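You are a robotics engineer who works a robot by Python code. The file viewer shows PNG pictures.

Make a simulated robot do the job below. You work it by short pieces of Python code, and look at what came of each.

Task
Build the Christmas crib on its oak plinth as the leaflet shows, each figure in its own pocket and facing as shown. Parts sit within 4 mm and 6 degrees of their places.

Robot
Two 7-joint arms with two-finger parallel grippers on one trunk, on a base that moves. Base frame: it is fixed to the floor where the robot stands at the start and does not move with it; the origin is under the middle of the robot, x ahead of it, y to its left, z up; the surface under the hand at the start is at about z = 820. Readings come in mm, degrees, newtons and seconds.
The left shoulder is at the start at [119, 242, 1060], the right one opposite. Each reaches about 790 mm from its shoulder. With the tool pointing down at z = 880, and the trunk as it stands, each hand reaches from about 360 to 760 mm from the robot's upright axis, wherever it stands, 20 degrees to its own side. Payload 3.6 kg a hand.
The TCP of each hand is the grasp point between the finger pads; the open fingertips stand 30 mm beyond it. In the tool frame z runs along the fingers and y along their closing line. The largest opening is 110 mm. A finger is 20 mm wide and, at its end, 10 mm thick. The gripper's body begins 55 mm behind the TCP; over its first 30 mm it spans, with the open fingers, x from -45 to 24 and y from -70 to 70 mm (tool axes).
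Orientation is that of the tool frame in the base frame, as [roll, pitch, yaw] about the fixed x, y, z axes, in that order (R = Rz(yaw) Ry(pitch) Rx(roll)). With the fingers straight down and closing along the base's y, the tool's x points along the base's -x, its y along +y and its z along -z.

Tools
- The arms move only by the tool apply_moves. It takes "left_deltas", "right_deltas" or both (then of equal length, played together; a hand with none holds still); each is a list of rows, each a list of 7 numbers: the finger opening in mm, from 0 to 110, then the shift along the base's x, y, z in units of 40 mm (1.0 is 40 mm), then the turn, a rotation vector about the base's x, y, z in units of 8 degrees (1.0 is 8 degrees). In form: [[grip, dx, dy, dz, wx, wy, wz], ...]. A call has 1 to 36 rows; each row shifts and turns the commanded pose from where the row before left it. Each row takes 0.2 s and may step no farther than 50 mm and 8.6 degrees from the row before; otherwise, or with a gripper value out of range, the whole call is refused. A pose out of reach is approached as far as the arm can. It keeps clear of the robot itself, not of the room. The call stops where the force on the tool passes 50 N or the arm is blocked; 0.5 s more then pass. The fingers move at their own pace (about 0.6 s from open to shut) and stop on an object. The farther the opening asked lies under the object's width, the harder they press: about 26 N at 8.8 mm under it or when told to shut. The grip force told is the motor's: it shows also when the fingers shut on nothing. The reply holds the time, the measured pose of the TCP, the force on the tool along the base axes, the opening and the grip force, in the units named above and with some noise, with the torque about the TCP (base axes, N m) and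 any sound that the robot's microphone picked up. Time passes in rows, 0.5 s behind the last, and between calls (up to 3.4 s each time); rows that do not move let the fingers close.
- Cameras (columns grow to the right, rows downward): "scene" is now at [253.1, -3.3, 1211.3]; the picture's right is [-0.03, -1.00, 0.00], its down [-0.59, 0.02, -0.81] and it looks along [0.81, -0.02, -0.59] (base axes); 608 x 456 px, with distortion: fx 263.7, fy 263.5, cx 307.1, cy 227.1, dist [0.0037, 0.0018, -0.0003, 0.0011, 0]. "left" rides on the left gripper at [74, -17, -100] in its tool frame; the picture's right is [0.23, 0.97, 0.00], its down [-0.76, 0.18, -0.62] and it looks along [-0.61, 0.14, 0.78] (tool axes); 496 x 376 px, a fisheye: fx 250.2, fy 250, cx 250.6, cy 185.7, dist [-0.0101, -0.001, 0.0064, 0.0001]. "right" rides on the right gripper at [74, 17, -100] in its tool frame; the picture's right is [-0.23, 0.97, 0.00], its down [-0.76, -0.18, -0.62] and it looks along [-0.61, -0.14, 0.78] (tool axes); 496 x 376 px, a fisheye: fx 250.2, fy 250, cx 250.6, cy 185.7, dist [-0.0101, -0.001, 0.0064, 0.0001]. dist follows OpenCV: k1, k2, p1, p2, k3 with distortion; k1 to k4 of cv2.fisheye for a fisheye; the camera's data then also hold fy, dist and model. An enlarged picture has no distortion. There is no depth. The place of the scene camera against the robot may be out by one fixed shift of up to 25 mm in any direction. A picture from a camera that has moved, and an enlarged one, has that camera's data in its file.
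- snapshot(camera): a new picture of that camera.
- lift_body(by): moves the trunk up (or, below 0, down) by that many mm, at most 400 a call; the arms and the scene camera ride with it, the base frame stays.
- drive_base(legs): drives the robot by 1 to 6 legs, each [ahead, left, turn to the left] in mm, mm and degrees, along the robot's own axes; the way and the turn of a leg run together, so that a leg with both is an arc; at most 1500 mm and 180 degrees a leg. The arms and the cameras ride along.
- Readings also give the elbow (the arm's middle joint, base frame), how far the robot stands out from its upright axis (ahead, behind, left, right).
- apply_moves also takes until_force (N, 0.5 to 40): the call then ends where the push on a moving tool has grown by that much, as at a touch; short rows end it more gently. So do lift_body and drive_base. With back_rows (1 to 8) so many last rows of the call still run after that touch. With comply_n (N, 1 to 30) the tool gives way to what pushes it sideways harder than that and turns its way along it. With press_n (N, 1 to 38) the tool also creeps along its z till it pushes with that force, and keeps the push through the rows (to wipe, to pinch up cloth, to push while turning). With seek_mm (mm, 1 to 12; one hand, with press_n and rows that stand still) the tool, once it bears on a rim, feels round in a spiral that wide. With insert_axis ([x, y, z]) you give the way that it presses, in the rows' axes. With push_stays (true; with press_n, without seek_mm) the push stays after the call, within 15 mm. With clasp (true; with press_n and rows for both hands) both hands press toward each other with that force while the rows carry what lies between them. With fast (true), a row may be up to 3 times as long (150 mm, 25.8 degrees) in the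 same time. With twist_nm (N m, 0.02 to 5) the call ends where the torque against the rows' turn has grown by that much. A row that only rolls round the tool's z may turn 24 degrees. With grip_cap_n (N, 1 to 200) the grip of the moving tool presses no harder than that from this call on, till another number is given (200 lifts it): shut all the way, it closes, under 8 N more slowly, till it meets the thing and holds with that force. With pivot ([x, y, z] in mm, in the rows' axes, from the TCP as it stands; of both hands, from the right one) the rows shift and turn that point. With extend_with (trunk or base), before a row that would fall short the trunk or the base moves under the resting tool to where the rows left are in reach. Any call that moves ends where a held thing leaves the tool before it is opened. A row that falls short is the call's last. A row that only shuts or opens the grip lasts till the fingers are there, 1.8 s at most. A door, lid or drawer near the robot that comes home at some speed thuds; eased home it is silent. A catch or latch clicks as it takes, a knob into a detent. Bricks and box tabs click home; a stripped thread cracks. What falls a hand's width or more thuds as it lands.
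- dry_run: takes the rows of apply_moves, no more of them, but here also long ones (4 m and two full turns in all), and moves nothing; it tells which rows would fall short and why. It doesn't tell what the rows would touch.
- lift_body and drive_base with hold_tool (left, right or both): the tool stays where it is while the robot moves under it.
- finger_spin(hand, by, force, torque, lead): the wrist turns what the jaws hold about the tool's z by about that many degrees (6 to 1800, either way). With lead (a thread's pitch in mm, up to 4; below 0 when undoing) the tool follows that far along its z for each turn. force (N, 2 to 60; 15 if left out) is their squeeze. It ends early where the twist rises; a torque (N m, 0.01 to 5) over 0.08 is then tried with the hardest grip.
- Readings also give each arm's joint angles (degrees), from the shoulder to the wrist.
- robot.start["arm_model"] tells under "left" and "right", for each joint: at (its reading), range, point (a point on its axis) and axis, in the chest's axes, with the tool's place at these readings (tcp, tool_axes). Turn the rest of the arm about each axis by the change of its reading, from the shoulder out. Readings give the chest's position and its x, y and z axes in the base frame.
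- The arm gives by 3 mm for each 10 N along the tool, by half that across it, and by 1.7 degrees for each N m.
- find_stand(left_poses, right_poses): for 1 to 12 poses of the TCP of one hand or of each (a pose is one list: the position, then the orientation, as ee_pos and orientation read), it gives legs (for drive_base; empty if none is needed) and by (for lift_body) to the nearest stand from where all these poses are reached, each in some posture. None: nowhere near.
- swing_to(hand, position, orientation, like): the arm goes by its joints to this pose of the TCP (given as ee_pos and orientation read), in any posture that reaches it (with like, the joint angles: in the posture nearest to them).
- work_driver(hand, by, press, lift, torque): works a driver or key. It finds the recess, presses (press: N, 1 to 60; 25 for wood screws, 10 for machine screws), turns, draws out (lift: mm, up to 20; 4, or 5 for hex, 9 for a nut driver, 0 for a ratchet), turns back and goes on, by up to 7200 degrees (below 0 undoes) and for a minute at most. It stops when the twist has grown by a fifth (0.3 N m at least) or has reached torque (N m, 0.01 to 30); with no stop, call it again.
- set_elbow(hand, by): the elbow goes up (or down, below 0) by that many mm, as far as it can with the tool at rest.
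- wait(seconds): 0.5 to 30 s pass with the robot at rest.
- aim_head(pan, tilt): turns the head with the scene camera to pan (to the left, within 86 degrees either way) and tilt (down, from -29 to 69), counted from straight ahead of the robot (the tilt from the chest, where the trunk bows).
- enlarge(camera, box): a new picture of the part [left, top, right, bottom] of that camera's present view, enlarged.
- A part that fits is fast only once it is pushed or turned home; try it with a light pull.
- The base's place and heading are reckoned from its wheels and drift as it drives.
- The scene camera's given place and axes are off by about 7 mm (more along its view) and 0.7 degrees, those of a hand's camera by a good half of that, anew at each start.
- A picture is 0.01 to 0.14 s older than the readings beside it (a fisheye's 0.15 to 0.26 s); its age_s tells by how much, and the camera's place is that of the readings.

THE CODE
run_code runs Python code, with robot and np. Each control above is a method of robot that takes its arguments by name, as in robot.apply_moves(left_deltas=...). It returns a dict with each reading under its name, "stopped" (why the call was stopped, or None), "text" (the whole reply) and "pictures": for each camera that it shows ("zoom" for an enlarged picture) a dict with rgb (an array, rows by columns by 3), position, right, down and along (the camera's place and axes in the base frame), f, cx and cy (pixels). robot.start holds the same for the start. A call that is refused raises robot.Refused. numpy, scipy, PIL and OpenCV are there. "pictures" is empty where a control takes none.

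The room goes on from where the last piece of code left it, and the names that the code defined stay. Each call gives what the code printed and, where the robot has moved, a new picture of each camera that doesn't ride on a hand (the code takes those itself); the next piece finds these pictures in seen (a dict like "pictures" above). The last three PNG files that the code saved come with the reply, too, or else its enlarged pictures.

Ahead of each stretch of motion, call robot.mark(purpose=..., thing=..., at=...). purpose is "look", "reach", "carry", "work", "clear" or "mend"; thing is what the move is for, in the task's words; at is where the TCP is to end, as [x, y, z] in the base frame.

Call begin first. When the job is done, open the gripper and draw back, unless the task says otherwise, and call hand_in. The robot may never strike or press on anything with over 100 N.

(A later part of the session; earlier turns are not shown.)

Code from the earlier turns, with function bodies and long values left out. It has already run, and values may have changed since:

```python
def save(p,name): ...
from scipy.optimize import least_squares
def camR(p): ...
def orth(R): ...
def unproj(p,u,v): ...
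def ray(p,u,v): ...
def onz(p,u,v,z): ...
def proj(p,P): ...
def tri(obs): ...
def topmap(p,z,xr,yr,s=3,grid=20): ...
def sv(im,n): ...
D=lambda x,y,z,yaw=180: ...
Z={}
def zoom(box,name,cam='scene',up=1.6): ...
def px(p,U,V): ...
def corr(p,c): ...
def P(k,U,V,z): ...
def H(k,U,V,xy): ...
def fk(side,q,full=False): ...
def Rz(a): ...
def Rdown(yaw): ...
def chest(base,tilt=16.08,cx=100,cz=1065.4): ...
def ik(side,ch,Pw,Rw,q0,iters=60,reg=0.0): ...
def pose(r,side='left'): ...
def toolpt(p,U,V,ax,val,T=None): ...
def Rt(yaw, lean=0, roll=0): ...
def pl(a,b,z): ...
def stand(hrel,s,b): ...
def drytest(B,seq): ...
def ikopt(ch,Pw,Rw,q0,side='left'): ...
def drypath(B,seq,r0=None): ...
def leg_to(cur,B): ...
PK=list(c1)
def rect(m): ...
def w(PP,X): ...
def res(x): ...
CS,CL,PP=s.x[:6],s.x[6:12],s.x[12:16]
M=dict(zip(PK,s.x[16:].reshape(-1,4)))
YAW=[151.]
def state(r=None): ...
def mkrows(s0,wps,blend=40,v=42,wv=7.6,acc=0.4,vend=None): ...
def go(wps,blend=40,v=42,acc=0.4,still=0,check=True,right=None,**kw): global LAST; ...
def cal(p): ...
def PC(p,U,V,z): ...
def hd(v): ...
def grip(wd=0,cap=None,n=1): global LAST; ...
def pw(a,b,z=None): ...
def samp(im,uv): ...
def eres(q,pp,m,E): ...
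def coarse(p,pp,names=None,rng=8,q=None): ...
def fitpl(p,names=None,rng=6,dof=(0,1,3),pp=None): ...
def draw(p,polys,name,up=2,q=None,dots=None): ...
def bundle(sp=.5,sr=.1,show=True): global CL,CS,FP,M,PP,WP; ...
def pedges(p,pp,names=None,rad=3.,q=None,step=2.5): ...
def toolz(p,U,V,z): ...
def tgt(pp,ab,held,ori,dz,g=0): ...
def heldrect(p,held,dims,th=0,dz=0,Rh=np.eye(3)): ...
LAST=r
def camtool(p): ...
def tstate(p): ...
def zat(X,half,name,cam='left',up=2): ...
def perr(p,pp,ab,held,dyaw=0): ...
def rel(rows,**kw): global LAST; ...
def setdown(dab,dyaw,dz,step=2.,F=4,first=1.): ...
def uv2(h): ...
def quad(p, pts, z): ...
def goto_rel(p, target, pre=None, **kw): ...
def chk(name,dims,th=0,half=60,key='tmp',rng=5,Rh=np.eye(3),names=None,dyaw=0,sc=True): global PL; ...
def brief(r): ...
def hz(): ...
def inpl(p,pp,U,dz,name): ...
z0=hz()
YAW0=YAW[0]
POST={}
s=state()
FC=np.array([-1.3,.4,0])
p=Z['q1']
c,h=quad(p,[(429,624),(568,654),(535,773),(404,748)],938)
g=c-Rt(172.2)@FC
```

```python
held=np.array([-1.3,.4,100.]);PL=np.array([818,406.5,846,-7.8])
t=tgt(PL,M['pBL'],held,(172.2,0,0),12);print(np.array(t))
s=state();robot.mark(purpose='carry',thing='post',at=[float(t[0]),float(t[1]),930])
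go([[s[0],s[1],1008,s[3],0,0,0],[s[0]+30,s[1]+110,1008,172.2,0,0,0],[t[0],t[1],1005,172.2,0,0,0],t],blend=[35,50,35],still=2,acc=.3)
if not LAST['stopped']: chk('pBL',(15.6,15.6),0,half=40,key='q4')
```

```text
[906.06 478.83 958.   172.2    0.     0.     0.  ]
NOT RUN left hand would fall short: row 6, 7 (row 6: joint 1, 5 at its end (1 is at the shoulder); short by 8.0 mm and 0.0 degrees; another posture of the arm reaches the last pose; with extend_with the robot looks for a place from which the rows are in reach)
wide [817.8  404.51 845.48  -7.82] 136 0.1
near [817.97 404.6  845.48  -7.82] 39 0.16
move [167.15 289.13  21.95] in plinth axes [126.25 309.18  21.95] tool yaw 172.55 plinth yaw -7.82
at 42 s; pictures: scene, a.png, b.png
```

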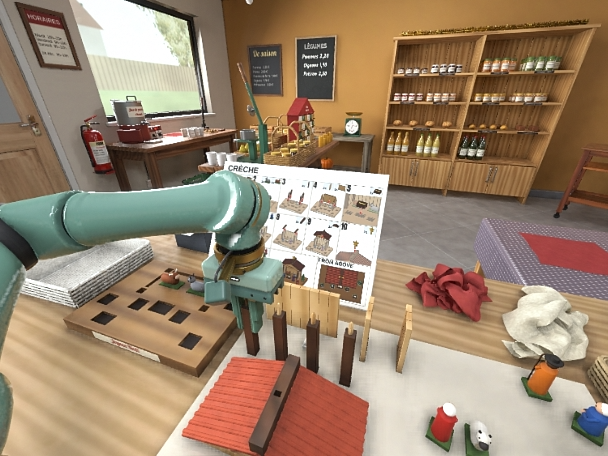

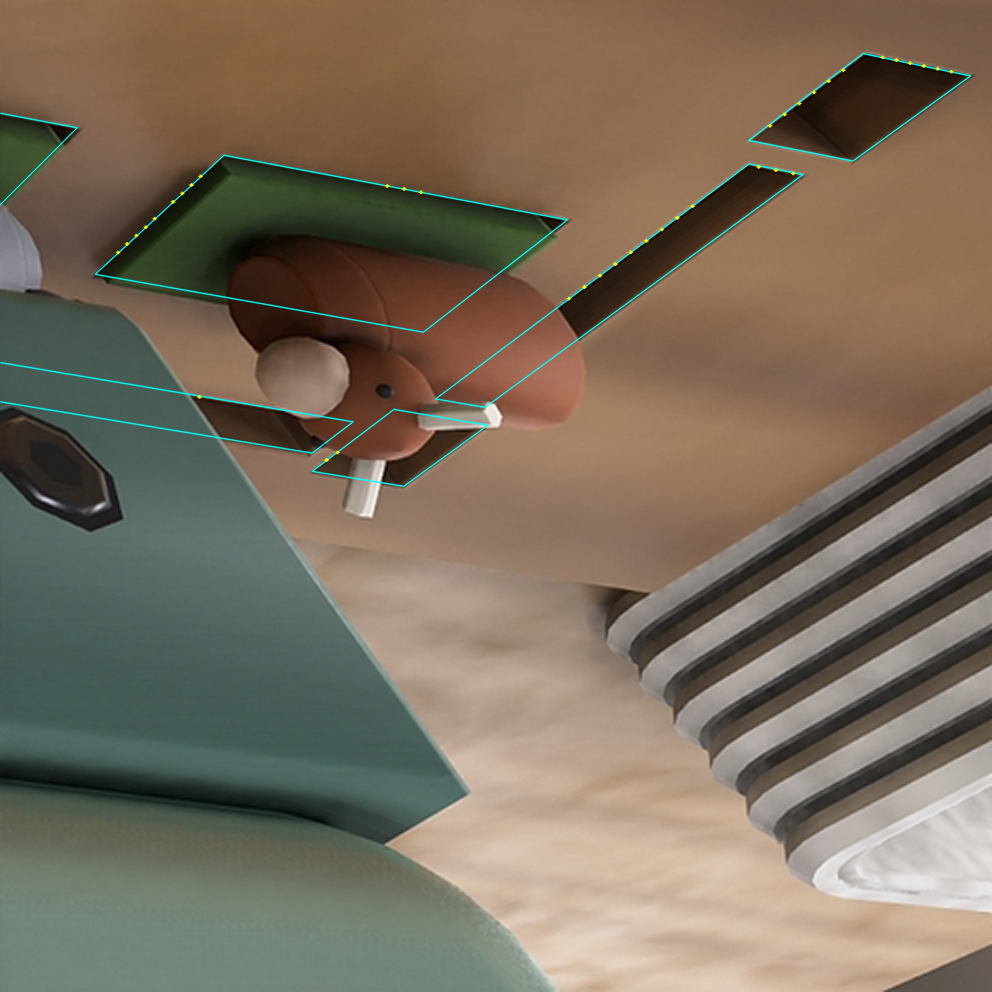

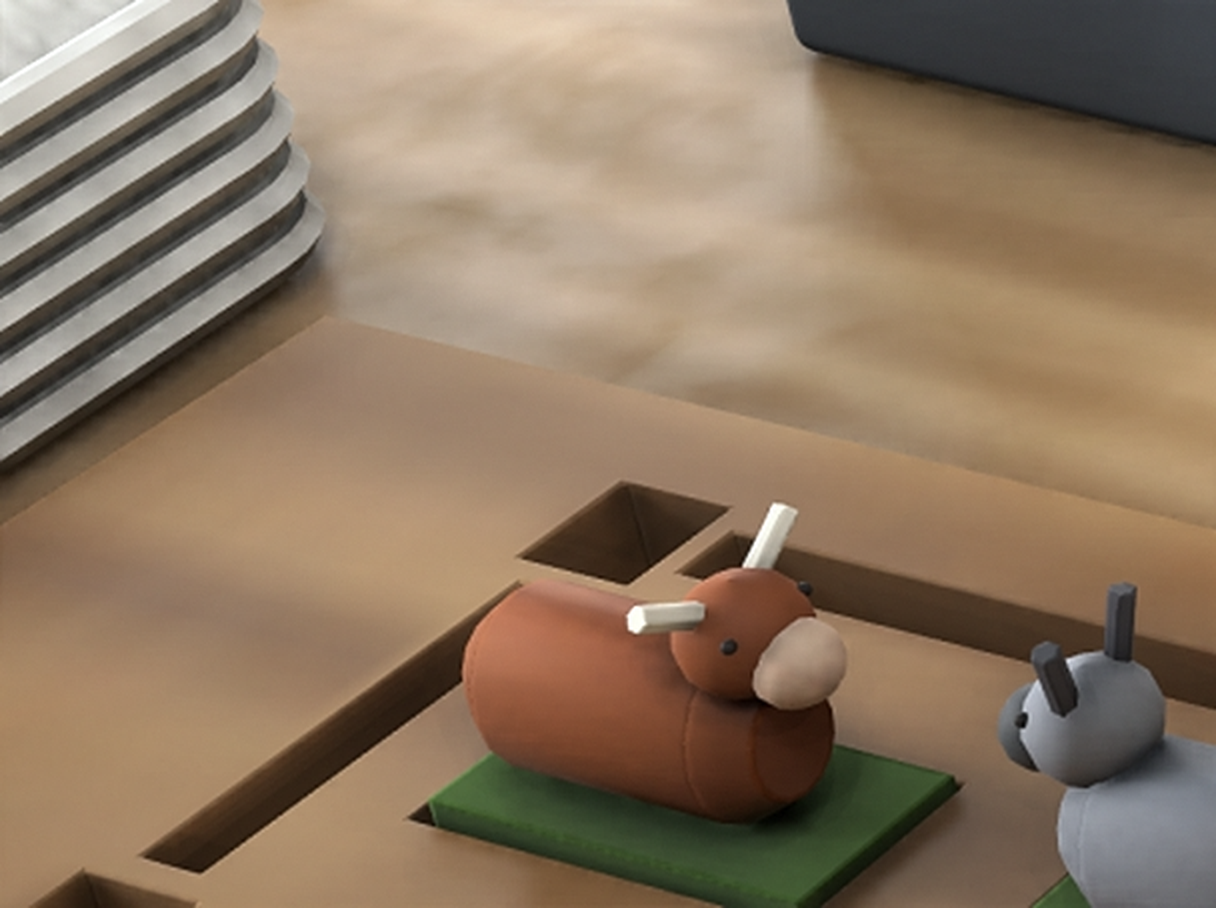

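```python
def dry(wps,blend=40,v=42):
    rows,S=mkrows(state(),wps,blend,v)
    if len(rows)>36:
        rows,S=mkrows(state(),wps,blend,v*len(rows)/30,wv=7.6*len(rows)/30)
    return robot.dry_run(left_deltas=rows)['text'][:230]
def W(a,b,z,yaw=172.2,lean=0,roll=0,g=0): X=w(PL,[a,b,0]);return [X[0],X[1],z,yaw,lean,roll,g]
s=state();PL=np.array([818,406,846,-7.8])
for z in (970,990,1000):
    print(z,dry([[s[0],s[1],z,172.2,0,0,0],W(-10,-60,z),W(0,88,z),W(78,84,z),t],blend=[25,40,25,20]))
for z in (1010,1040,1075):
    print('late rise',z,dry([[s[0],s[1],970,172.2,0,0,0],W(-60,-100,970),W(-40,84,z),W(40,84,z)]))
    print('late rise R',z,dry([[s[0],s[1],970,172.2,0,0,0],W(40,-130,970),W(40,-130,z),W(40,-84,z)]))
    print('yaw82',z,dry([[s[0],s[1],970,172.2,0,0,0],W(78,-280,970,82),W(78,-200,z,82),W(78,0,z,82)]))
```

```text
970 every row is in reach
990 every row is in reach
1000 every row is in reach
late rise 1010 every row is in reach
late rise R 1010 every row is in reach
yaw82 1010 every row is in reach
late rise 1040 every row is in reach
late rise R 1040 every row is in reach
yaw82 1040 every row is in reach
late rise 1075 every row is in reach
late rise R 1075 left hand would fall short: row 10 (row 10: joint 1, 5 at its end (1 is at the shoulder); short by 11.0 mm and 0.0 degrees; another posture of the arm reaches the last pose; with extend_with the robot looks for a place from which 
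yaw82 1075 every row is in reach
at 42 s; pictures: scene
```

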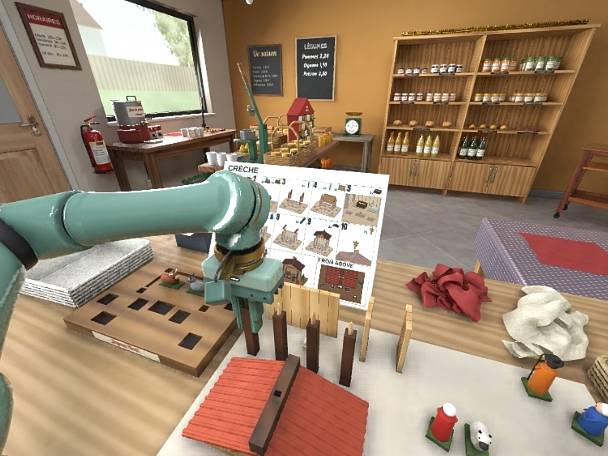

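```python
s=state()
r=go([[s[0],s[1],985,s[3],0,0,0],W(-10,-70,995),W(30,60,1005),W(78.7,84,995),t],blend=[25,50,30,20],still=2,acc=.3)
if r and not r['stopped']: chk('pBL',(15.6,15.6),0,half=40,key='q4')
```

```text
t 45.1 st [907.6 480.8 958.4 172.1   0.   -0.1] F [-0.3, 0.9, 0.0] tq [0.02, -0.01, 0.0] grip 15.2 26.0 q [ 127   84  -95   61  132 -132   46] stop: 
wide [817.11 408.26 849.09  -7.86] 120 0.15
near [817.31 408.26 849.09  -7.86] 26 0.2
move [ 0.97 -0.01 -9.74] in plinth axes [ 0.97  0.13 -9.74] tool yaw 172.12 plinth yaw -7.86
at 45 s; pictures: scene, a.png, b.png
```

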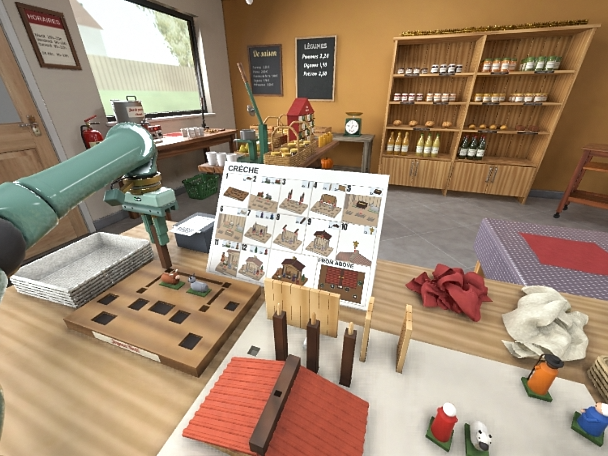

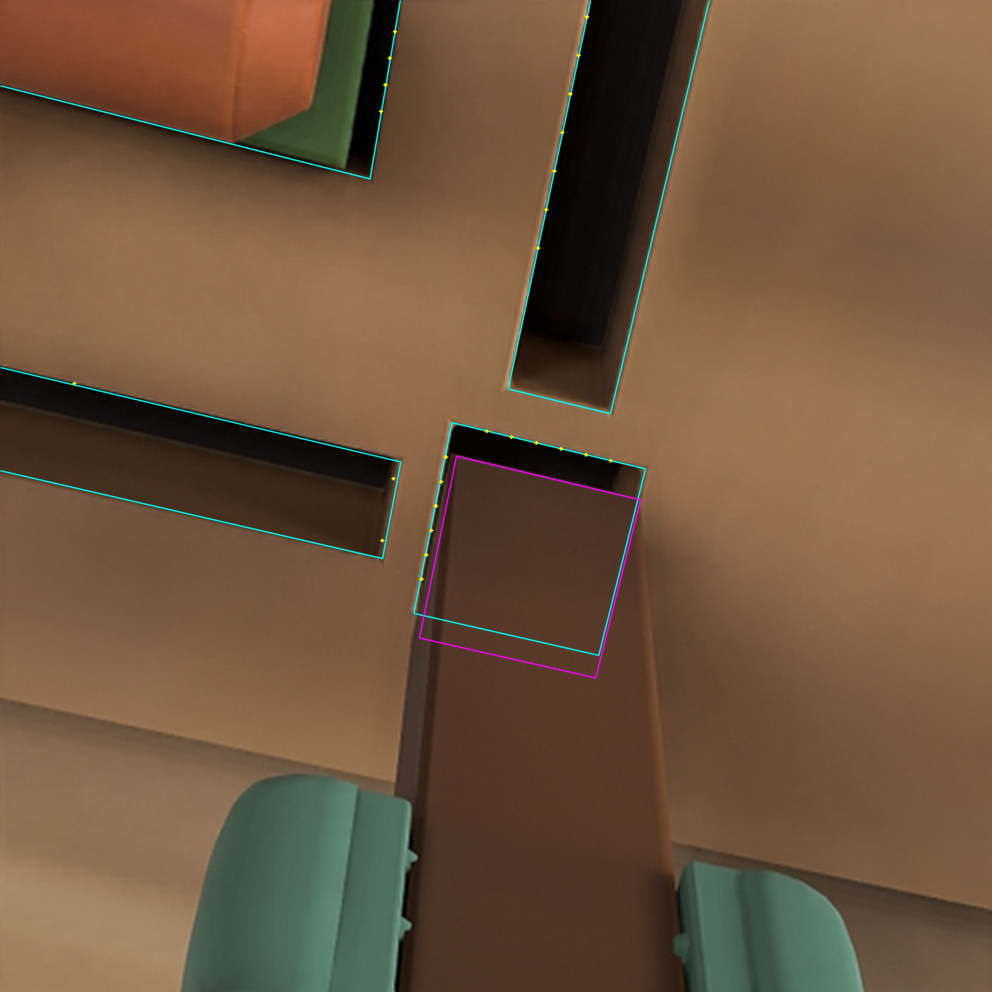

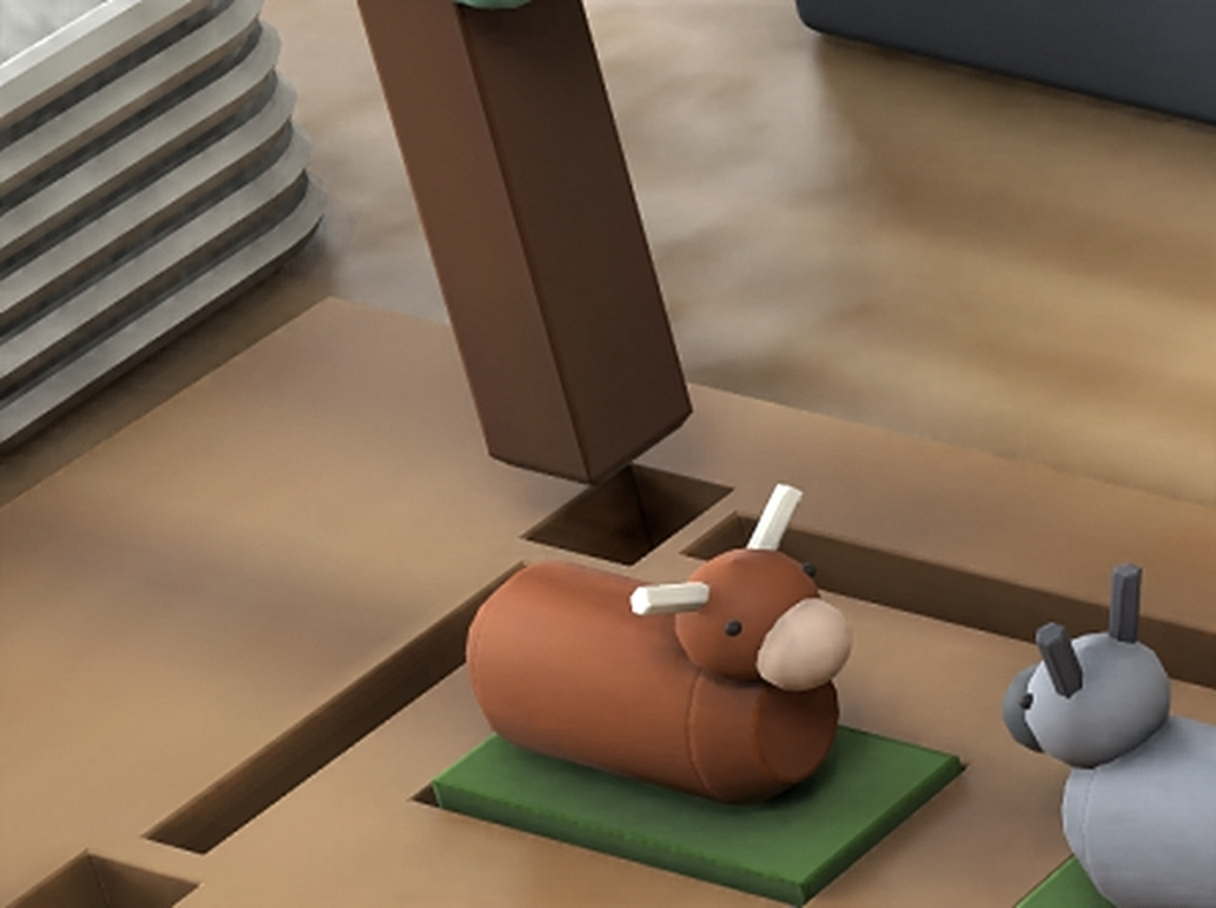

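```python
def plray(p,pp,U):
    q=cal(p);o,d=ray(q,*px(q,*U));R=Rz(pp[3]).T;return R@(o-pp[:3]),R@d
def tri2(rs):
    A=np.zeros((3,3));b=np.zeros(3)
    for o,d in rs: Mx=np.eye(3)-np.outer(d,d);A+=Mx;b+=Mx@o
    X=np.linalg.solve(A,b);return X,max(np.linalg.norm(np.cross(X-o,d)) for o,d in rs)
def foot(key,name,pairs,pps=None):
    if pps is None: pps=fitpl(Z[key+'s'],rng=2,dof=(0,1),pp=np.array([813.9,402.45,847.66,-7.82]))[0]
    print('scene plinth',pps);out=[];ab=M[name] if isinstance(name,str) else name
    for Uh,Us in pairs:
        X,e=tri2([plray(Z[key],PL,Uh),plray(Z[key+'s'],pps,Us)]);T,R=Z[key]['tool'];print(X-[ab[0],ab[1],0],round(e,2),'tool',R.T@(w(PL,X)-T));out.append(X-[ab[0],ab[1],0])
    return np.array(out)
f=foot('q4','pBL',[((452,454),(589,484)),((637,499),(490,456))])
print(inpl(Z['q4s'],np.array([813.9,402.45,847.66,-7.82]),(692,410),f[:,2].mean(),'pBL'))
```

```text
scene plinth [814.06 402.71 847.66  -7.82]
[-10.08  -8.31  13.38] 0.17 tool [ 7.82 -7.78 96.37]
[-9.96  7.01 13.66] 0.05 tool [ 7.71  7.54 96.12]
[ 5.91 -8.3  13.52]
at 45 s; pictures: none, as the robot has not moved
```

```python
held=np.array([0.,-.12,96.3])
def nudge(dab,dz,dyaw=0,n=None,still=2,g=0,**kw):
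    d=Rz(PL[3])@[dab[0],dab[1],dz];n=n or max(1,int(np.ceil(np.linalg.norm(d)/5)));k=np.sin(np.pi*(np.arange(n)+.5)/n);k/=k.sum()
    return rel([[g,*(d*x),0,0,dyaw*x] for x in k]+[[g,0,0,0]]*still,**kw)
nudge((2.2,.65),-11.3)
chk('pBL',(15.5,15.4),0,half=30,key='q5',rng=2)
```

```text
t 46.2 st [910.2 479.9 947.4 172.1  -0.1  -0.2] F [0.3, -0.3, -0.9] tq [-0.04, 0.0, -0.01] grip 15.2 25.7 q [ 125   84  -95   61  131 -129   43] stop: 
wide [820.05 407.23 846.74  -7.73] 117 0.13
Traceback (most recent call last):
  File "code41", line 14, in chk
    pp2,E,e=fitpl(p,names,rng=1,dof=(0,1),pp=pp);print('near',pp2,len(E),round(e,2));PL=pp2.copy()
            ~~~~~^^^^^^^^^^^^^^^^^^^^^^^^^^^^^^^
  File "code30", line 50, in fitpl
    s=least_squares(f,pp[list(dof)],loss='cauchy',f_scale=.6);pp[list(dof)]=s.x
  File "code30", line 49, in f
    y=pp.copy();y[list(dof)]=x;return eres(q,y,M,E)
                                      ~~~~^^^^^^^^^
  File "code30", line 31, in eres
    return (d[:,0]*(U-A)[:,1]-d[:,1]*(U-A)[:,0])/np.linalg.norm(d,axis=1)
            ~^^^^^
IndexError: too many indices for array: array is 1-dimensional, but 2 were indexed
at 46 s; pictures: scene, 363_zoom.png, 365_zoom.png
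```

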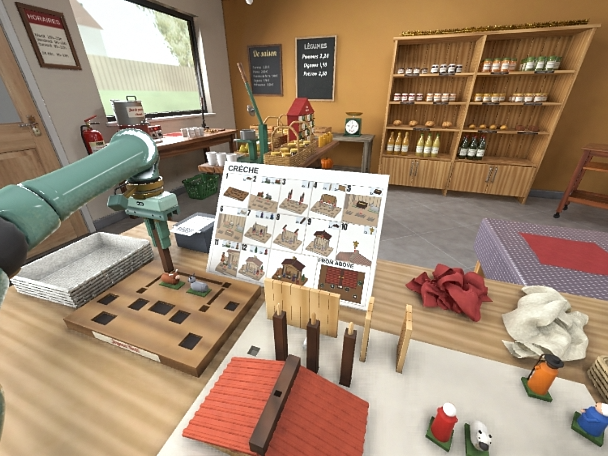

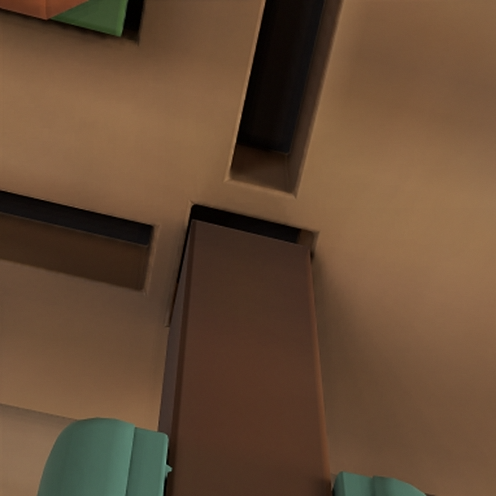

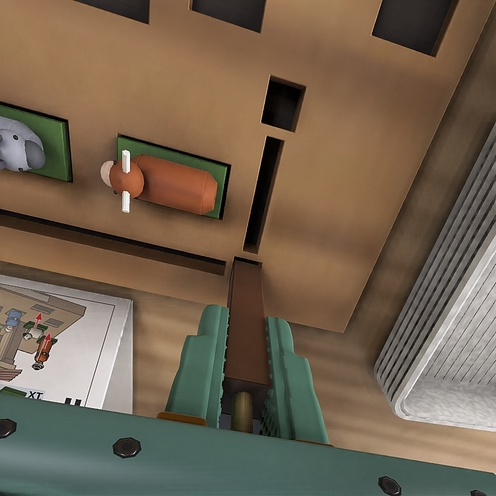

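```python
def fitpl(p,names=None,rng=6,dof=(0,1,3),pp=None):
    q=cal(p);pp=(PP if pp is None else pp).copy()
    if rng: pp=coarse(p,pp,names,rng)
    E=[];e=9
    for rad in (5,3.5,2.5):
        E2=pedges(p,pp,names,rad)
        if len(E2)<6: break
        E=E2;x0=pp[list(dof)].copy()
        def f(x):
            y=pp.copy();y[list(dof)]=x;return np.r_[eres(q,y,M,E),(x-x0)*.3]
        s=least_squares(f,x0,loss='cauchy',f_scale=.6);pp[list(dof)]=s.x;e=float(np.median(abs(s.fun)))
    return pp,E,e
def chk(name,dims,th=0,half=60,key='tmp',rng=5,Rh=np.eye(3),names=None,dyaw=0,sc=True,schalf=50):
    global PL
    ab=M[name] if isinstance(name,str) else name
    p=Z[key]=zat(w(PL,[ab[0],ab[1],0]),half,None);pw_=Z[key+'w']=zat(w(PL,[ab[0],ab[1],0]),110,None)
    pp,E,e=fitpl(pw_,names,rng=rng,dof=(0,1,2,3),pp=PL);print('wide',pp,len(E),round(e,2))
    pp2,E,e=fitpl(p,names,rng=0,dof=(0,1),pp=pp);print('near',pp2,len(E),round(e,2));PL=pp2.copy()
    draw(p,[(w(pp2,rect(M[n])),(0,255,255)) for n in PK]+[(heldrect(p,held,dims,th,0,Rh),(255,0,255))],'a.png',dots=E)
    d=perr(p,pp2,ab,held,dyaw)
    if sc: Z[key+'s']=zat(w(PP,[ab[0],ab[1],10]),schalf,'b.png','scene')
    return Rz(pp2[3]).T@d
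chk('pBL',(15.5,15.4),0,half=30,key='q5',rng=5)
```

```text
wide [820.05 407.22 846.72  -7.73] 120 0.13
near [820.33 407.29 846.72  -7.73] 16 0.19
move [-0.48  0.27 -2.56] in plinth axes [-0.51  0.2  -2.56] tool yaw 172.22 plinth yaw -7.73
at 46 s; pictures: a.png, b.png
```

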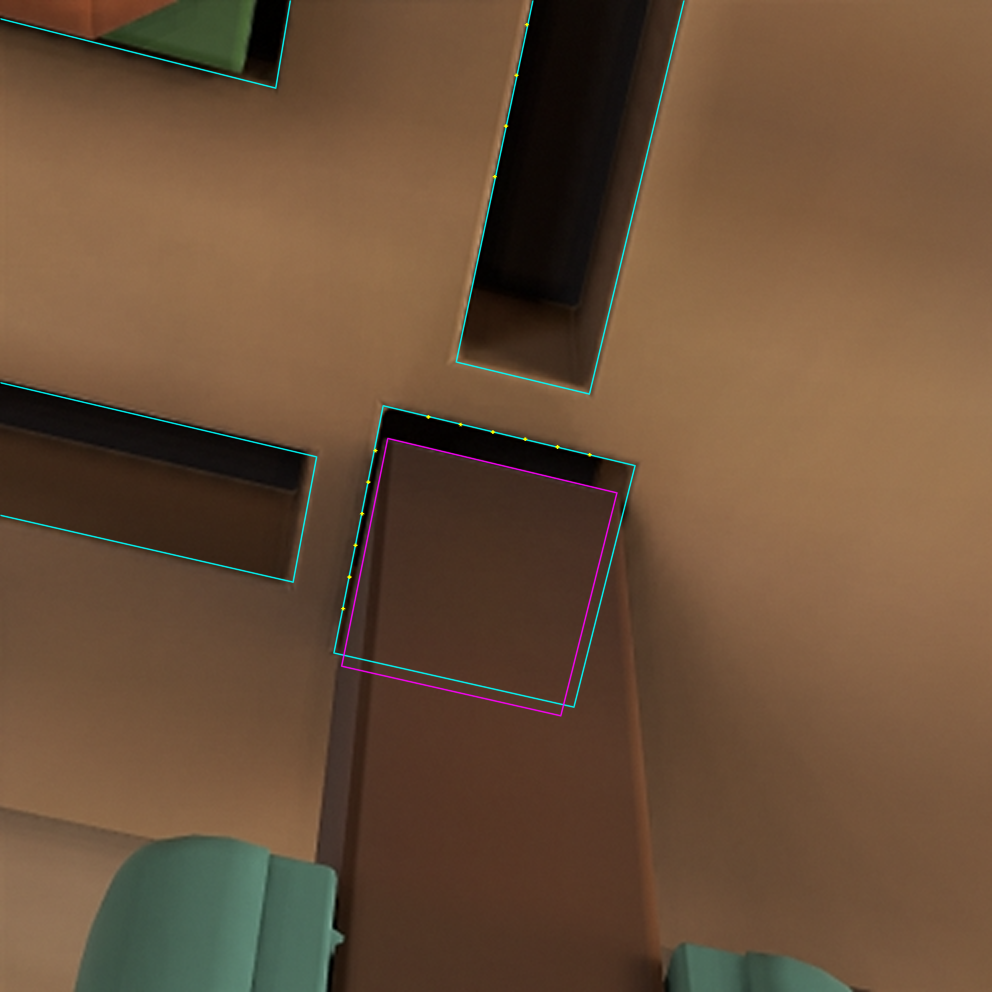

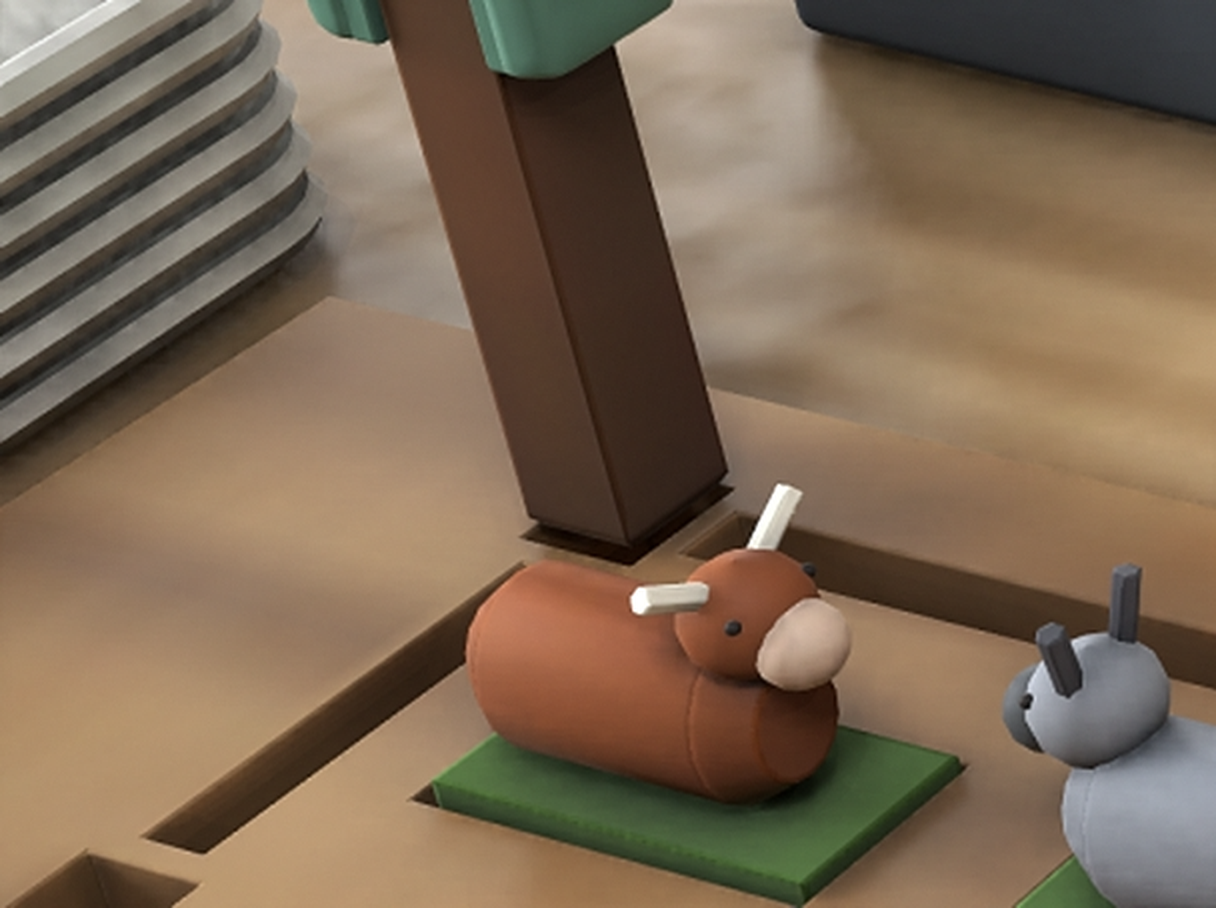

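```python
setdown((-.4,.2),0,24,step=2.5,F=8,first=.5)
d=chk('pBL',(15.5,15.4),0,half=40,key='q6',rng=5)
```

```text
t 49.2 st [908.6 480.1 929.  172.1  -0.1  -0.3] F [-1.2, 0.3, 2.1] tq [0.04, 0.06, 0.03] grip 15.2 25.4 q [ 122   85  -96   62  129 -124   41] stop: stopped in row 12 (left hand): the force on the tool changed by as much as was asked; the commanded pose now l
wide [819.21 406.21 847.05  -7.89] 113 0.1
near [819.38 406.21 847.05  -7.89] 25 0.08
move [-0.16  0.11 15.68] in plinth axes [-0.17  0.08 15.68] tool yaw 172.1 plinth yaw -7.89
at 49 s; pictures: scene, a.png, b.png
```

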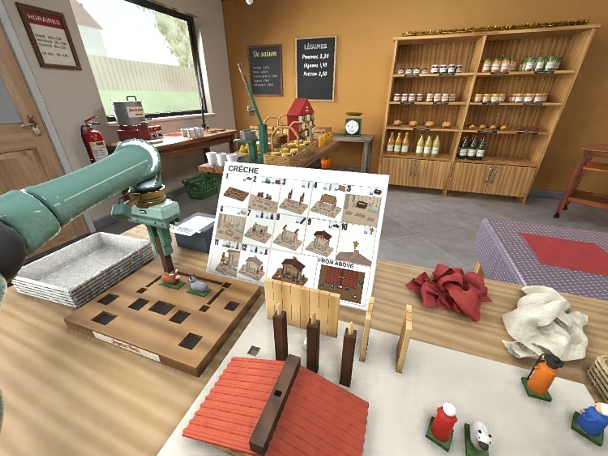

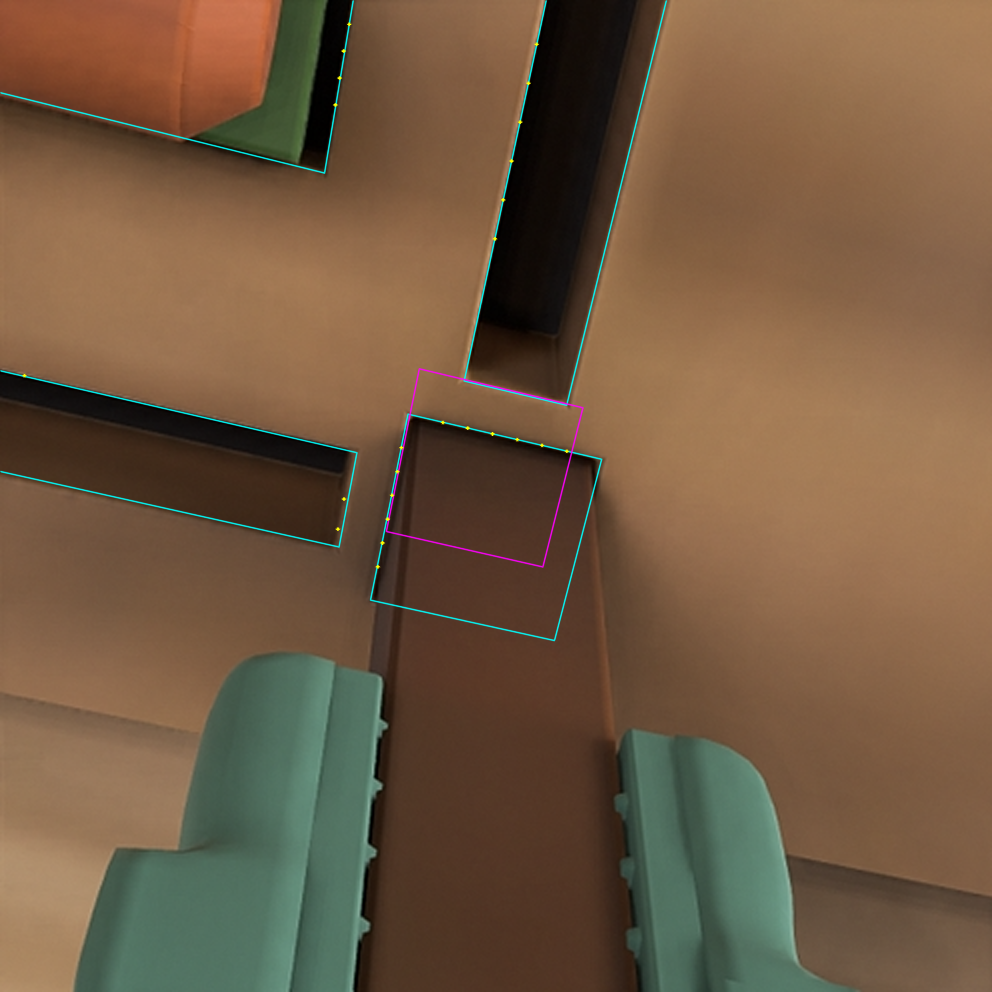

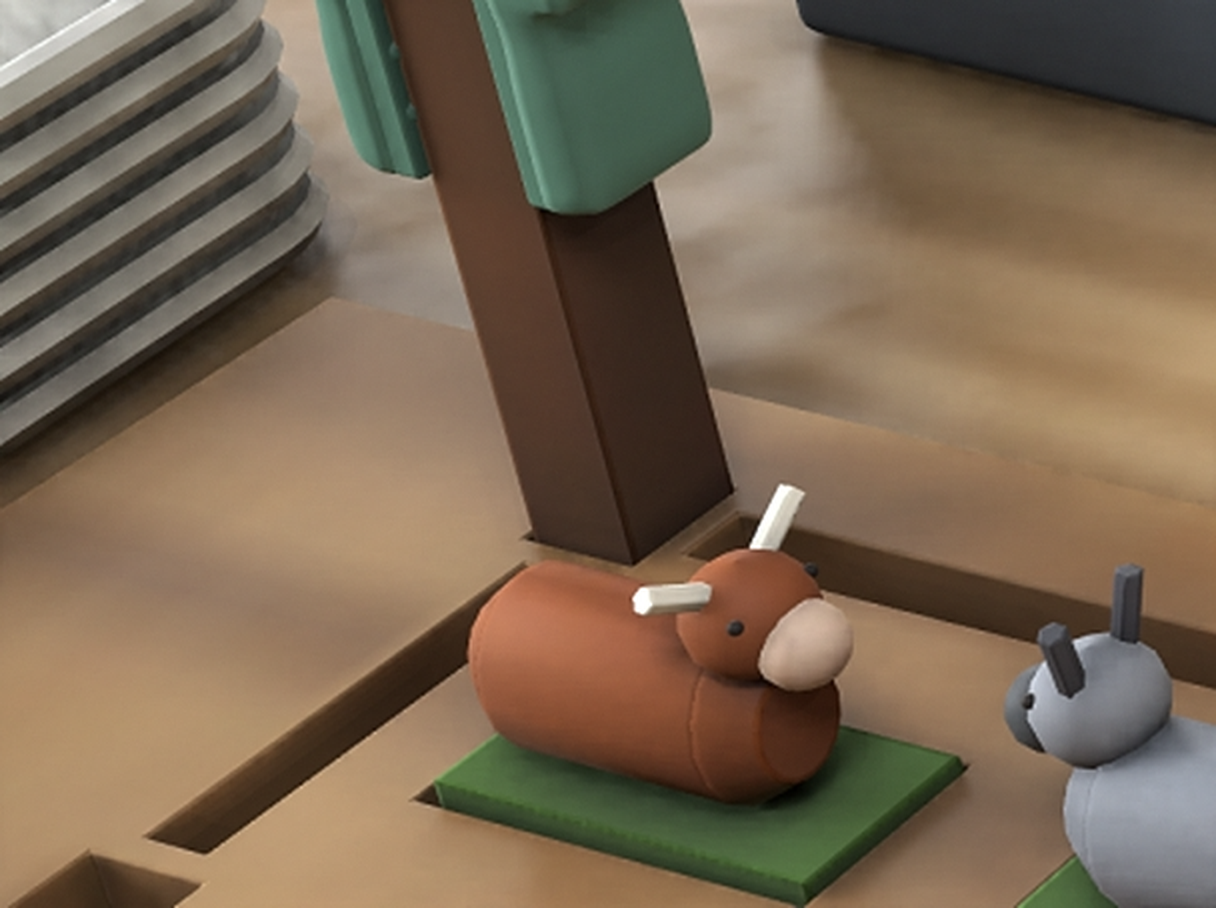

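```python
def depth(p,Ut,Ub,z):
    X=PC(p,*Ut,z);q=cal(p);o,d=ray(q,*px(q,*Ub));t=((X[:2]-o[:2])@d[:2])/(d[:2]@d[:2]);return round(z-(o+t*d)[2],1)
print('wall slot',depth(Z['q5'],(590,393),(579,306),846.7),depth(Z['q5'],(316,457),(297,492),846.7),depth(Z['d4'],(337,163),(356,137),847.1))
print('socket',depth(Z['d4'],(150,160),(186,130),847.1),depth(Z['d4'],(931,348),(897,303),847.1),depth(Z['o10'],(870,459),(843,413),845.3),depth(Z['o7'],(862,576),(878,640),847.7))
print('pocket',depth(Z['d4'],(860,939),(857,916),847.1),depth(Z['o11'],(1071,553),(1082,594),847.7))
```

```text
wall slot 20.4 -7.6 18.0
socket 19.3 17.8 18.0 17.8
pocket 5.6 6.0
at 49 s; pictures: none, as the robot has not moved
```

```python
def fetchpost(n):
    s=state();robot.mark(purpose='clear',thing='post',at=[float(s[0]),float(s[1]),1005]);grip(32)
    g=POST[n][0]+[.3,-.3,0]-Rt(172.2)@FC;robot.mark(purpose='reach',thing='post',at=[float(g[0]),float(g[1]),925])
    r=go([[s[0],s[1],1022,172.2,0,0,32],[g[0],g[1],1012,172.2,0,0,34],[g[0],g[1],925,172.2,0,0,33]],blend=[22,30],still=2,acc=.3)
    Z['g']=zat([g[0],g[1],895],45,'a.png');print(tstate(Z['g']));return r
fetchpost('p2')
Z['tmp']=zat(w(PP,[60,40,50]),110,'b.png','scene')
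```

```text
t 49.9 st [909.2 479.6 928.5 172.1  -0.2  -0.3] F [-0.4, 0.7, 1.3] tq [-0.03, 0.03, 0.02] grip 32.5 0.1 q [ 122   85  -96   62  129 -124   41] stop: 
t 53.8 st [731.4 134.  925.2 172.2   0.   -0.1] F [0.0, -0.5, -0.3] tq [-0.01, -0.03, -0.03] grip 33.4 0.0 q [ 122   70  -98  126  137 -114  115] stop: 
[729.32 134.38 924.7  172.23  -0.    -0.02]
at 54 s; pictures: scene, a.png, b.png
```

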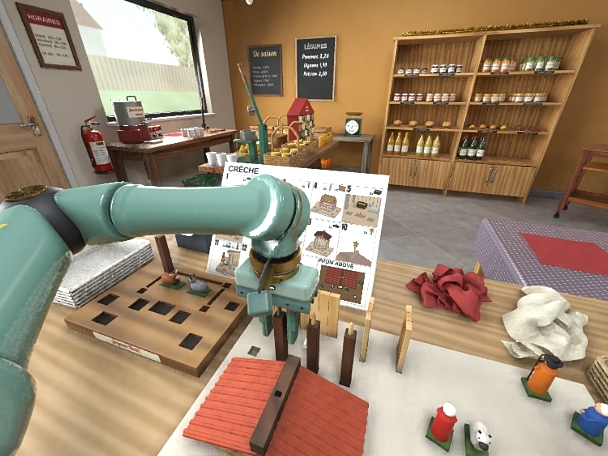

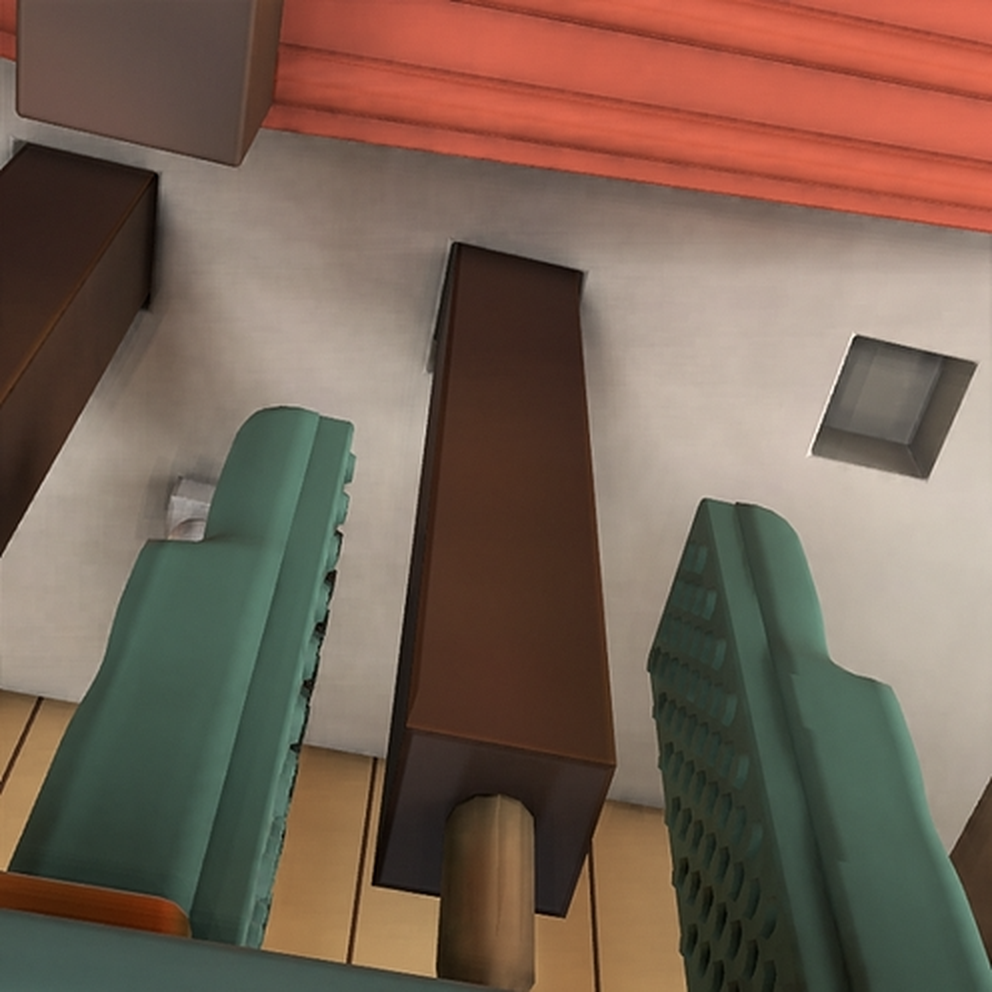

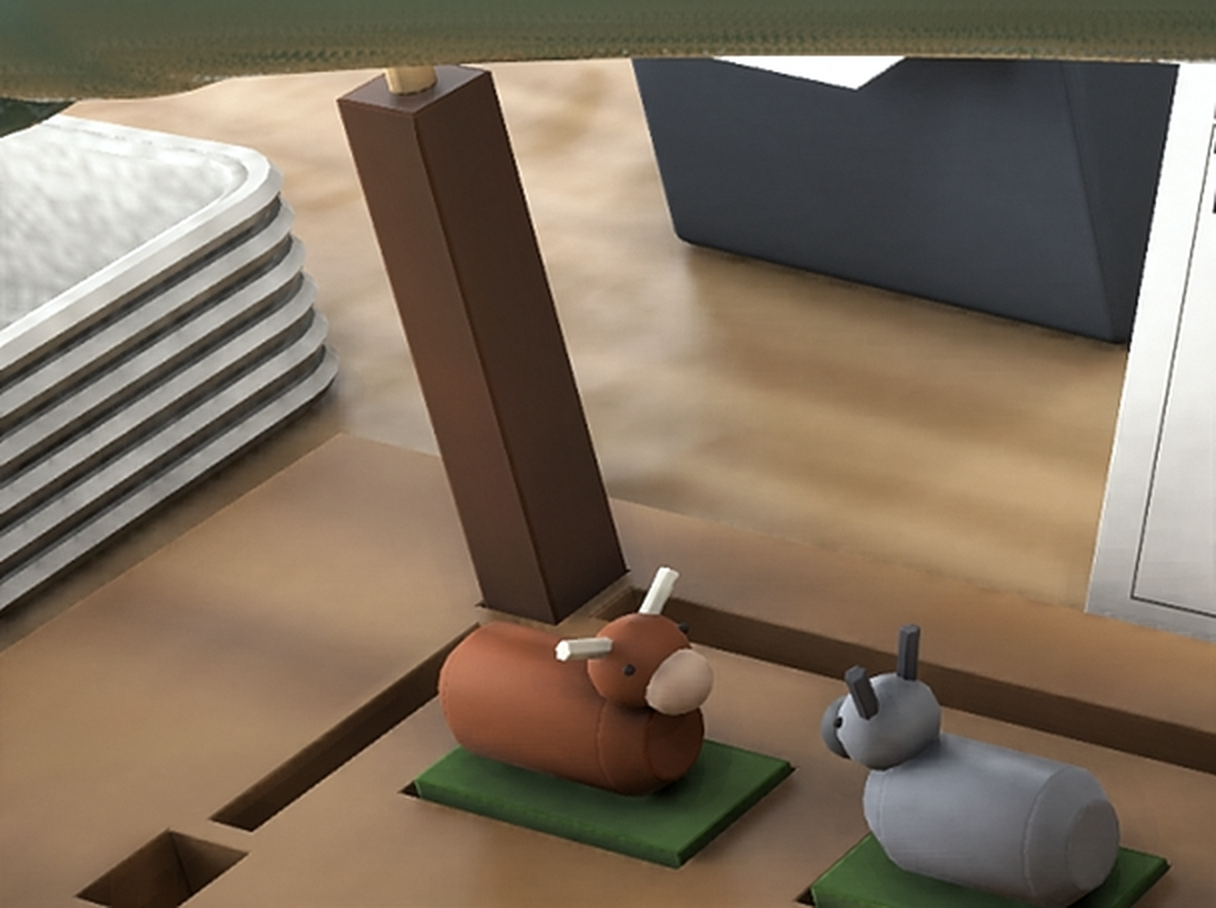

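```python
def tquad(p,pts,size):
    f=lambda z:np.array([toolz(p,*u,z) for u in pts]);per=lambda q:np.mean([np.linalg.norm(q[i]-q[(i+1)%4]) for i in range(4)])
    zc=(orth(p['tool'][1]).T@(cal(p)['position']-p['tool'][0]))[2];z=zc+(0-zc)*size/per(f(0));q=f(z);print('top in tool',q.mean(0),'ang',hd(q[0]-q[3]+q[1]-q[2]).round(1));return q.mean(0)
def takepost(pts,sock,via):
    global held,t
    c=tquad(Z['g'],pts,15.6);d=Z['g']['tool'][1]@np.r_[(c-FC)[:2],0]
    if abs(c[1]-FC[1])>.6 or abs(c[0]-FC[0])>2.5: rel([[24,*d],[0,0,0,0],[0,0,0,0],[0,0,0,0]]);c[:2]=FC[:2]
    else: grip(0)
    held=np.array([c[0]+.5,0.,c[2]+113.3]);t=tgt(PL,M[sock],held,(172.2,0,0),6);print(held,np.array(t))
    s=state();robot.mark(purpose='carry',thing='post',at=[float(t[0]),float(t[1]),930])
    r=go([[s[0],s[1],975,172.2,0,0,0]]+via+[[t[0],t[1],978,172.2,0,0,0],t],blend=[20]+[50]*len(via)+[18],still=2,acc=.3)
    if r and not r['stopped']: return chk(sock,(15.5,15.4),0,half=35,key='h')
PL=np.array([818.5,407,847.3,-7.82])
takepost([(407,725),(615,765),(566,917),(372,884)],'pFL',[W(-35,-60,980)])
```

```text
top in tool [ -0.36  -1.12 -17.05] ang -0.3
t 54.8 st [729.8 132.8 925.8 172.2   0.1  -0.2] F [1.3, 1.7, 1.8] tq [0.07, -0.15, 0.0] grip 15.2 26.2 q [ 123   70  -98  126  137 -114  116] stop: 
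[-0.8   0.   96.25] [829.13 490.34 949.55 172.2    0.     0.     0.  ]
t 58.1 st [827.4 489.7 947.6 172.2   0.2   0.3] F [-0.1, -0.5, -0.6] tq [0.0, -0.02, 0.02] grip 15.2 25.5 q [ 120  101  -87   85  136 -135   55] stop: 
wide [817.62 406.84 847.29  -7.79] 141 0.11
near [817.67 406.9  847.29  -7.79] 14 0.1
move [ 1.03  1.58 -3.88] in plinth axes [ 0.81  1.71 -3.88] tool yaw 172.15 plinth yaw -7.79
at 58 s; pictures: scene, a.png, b.png
```

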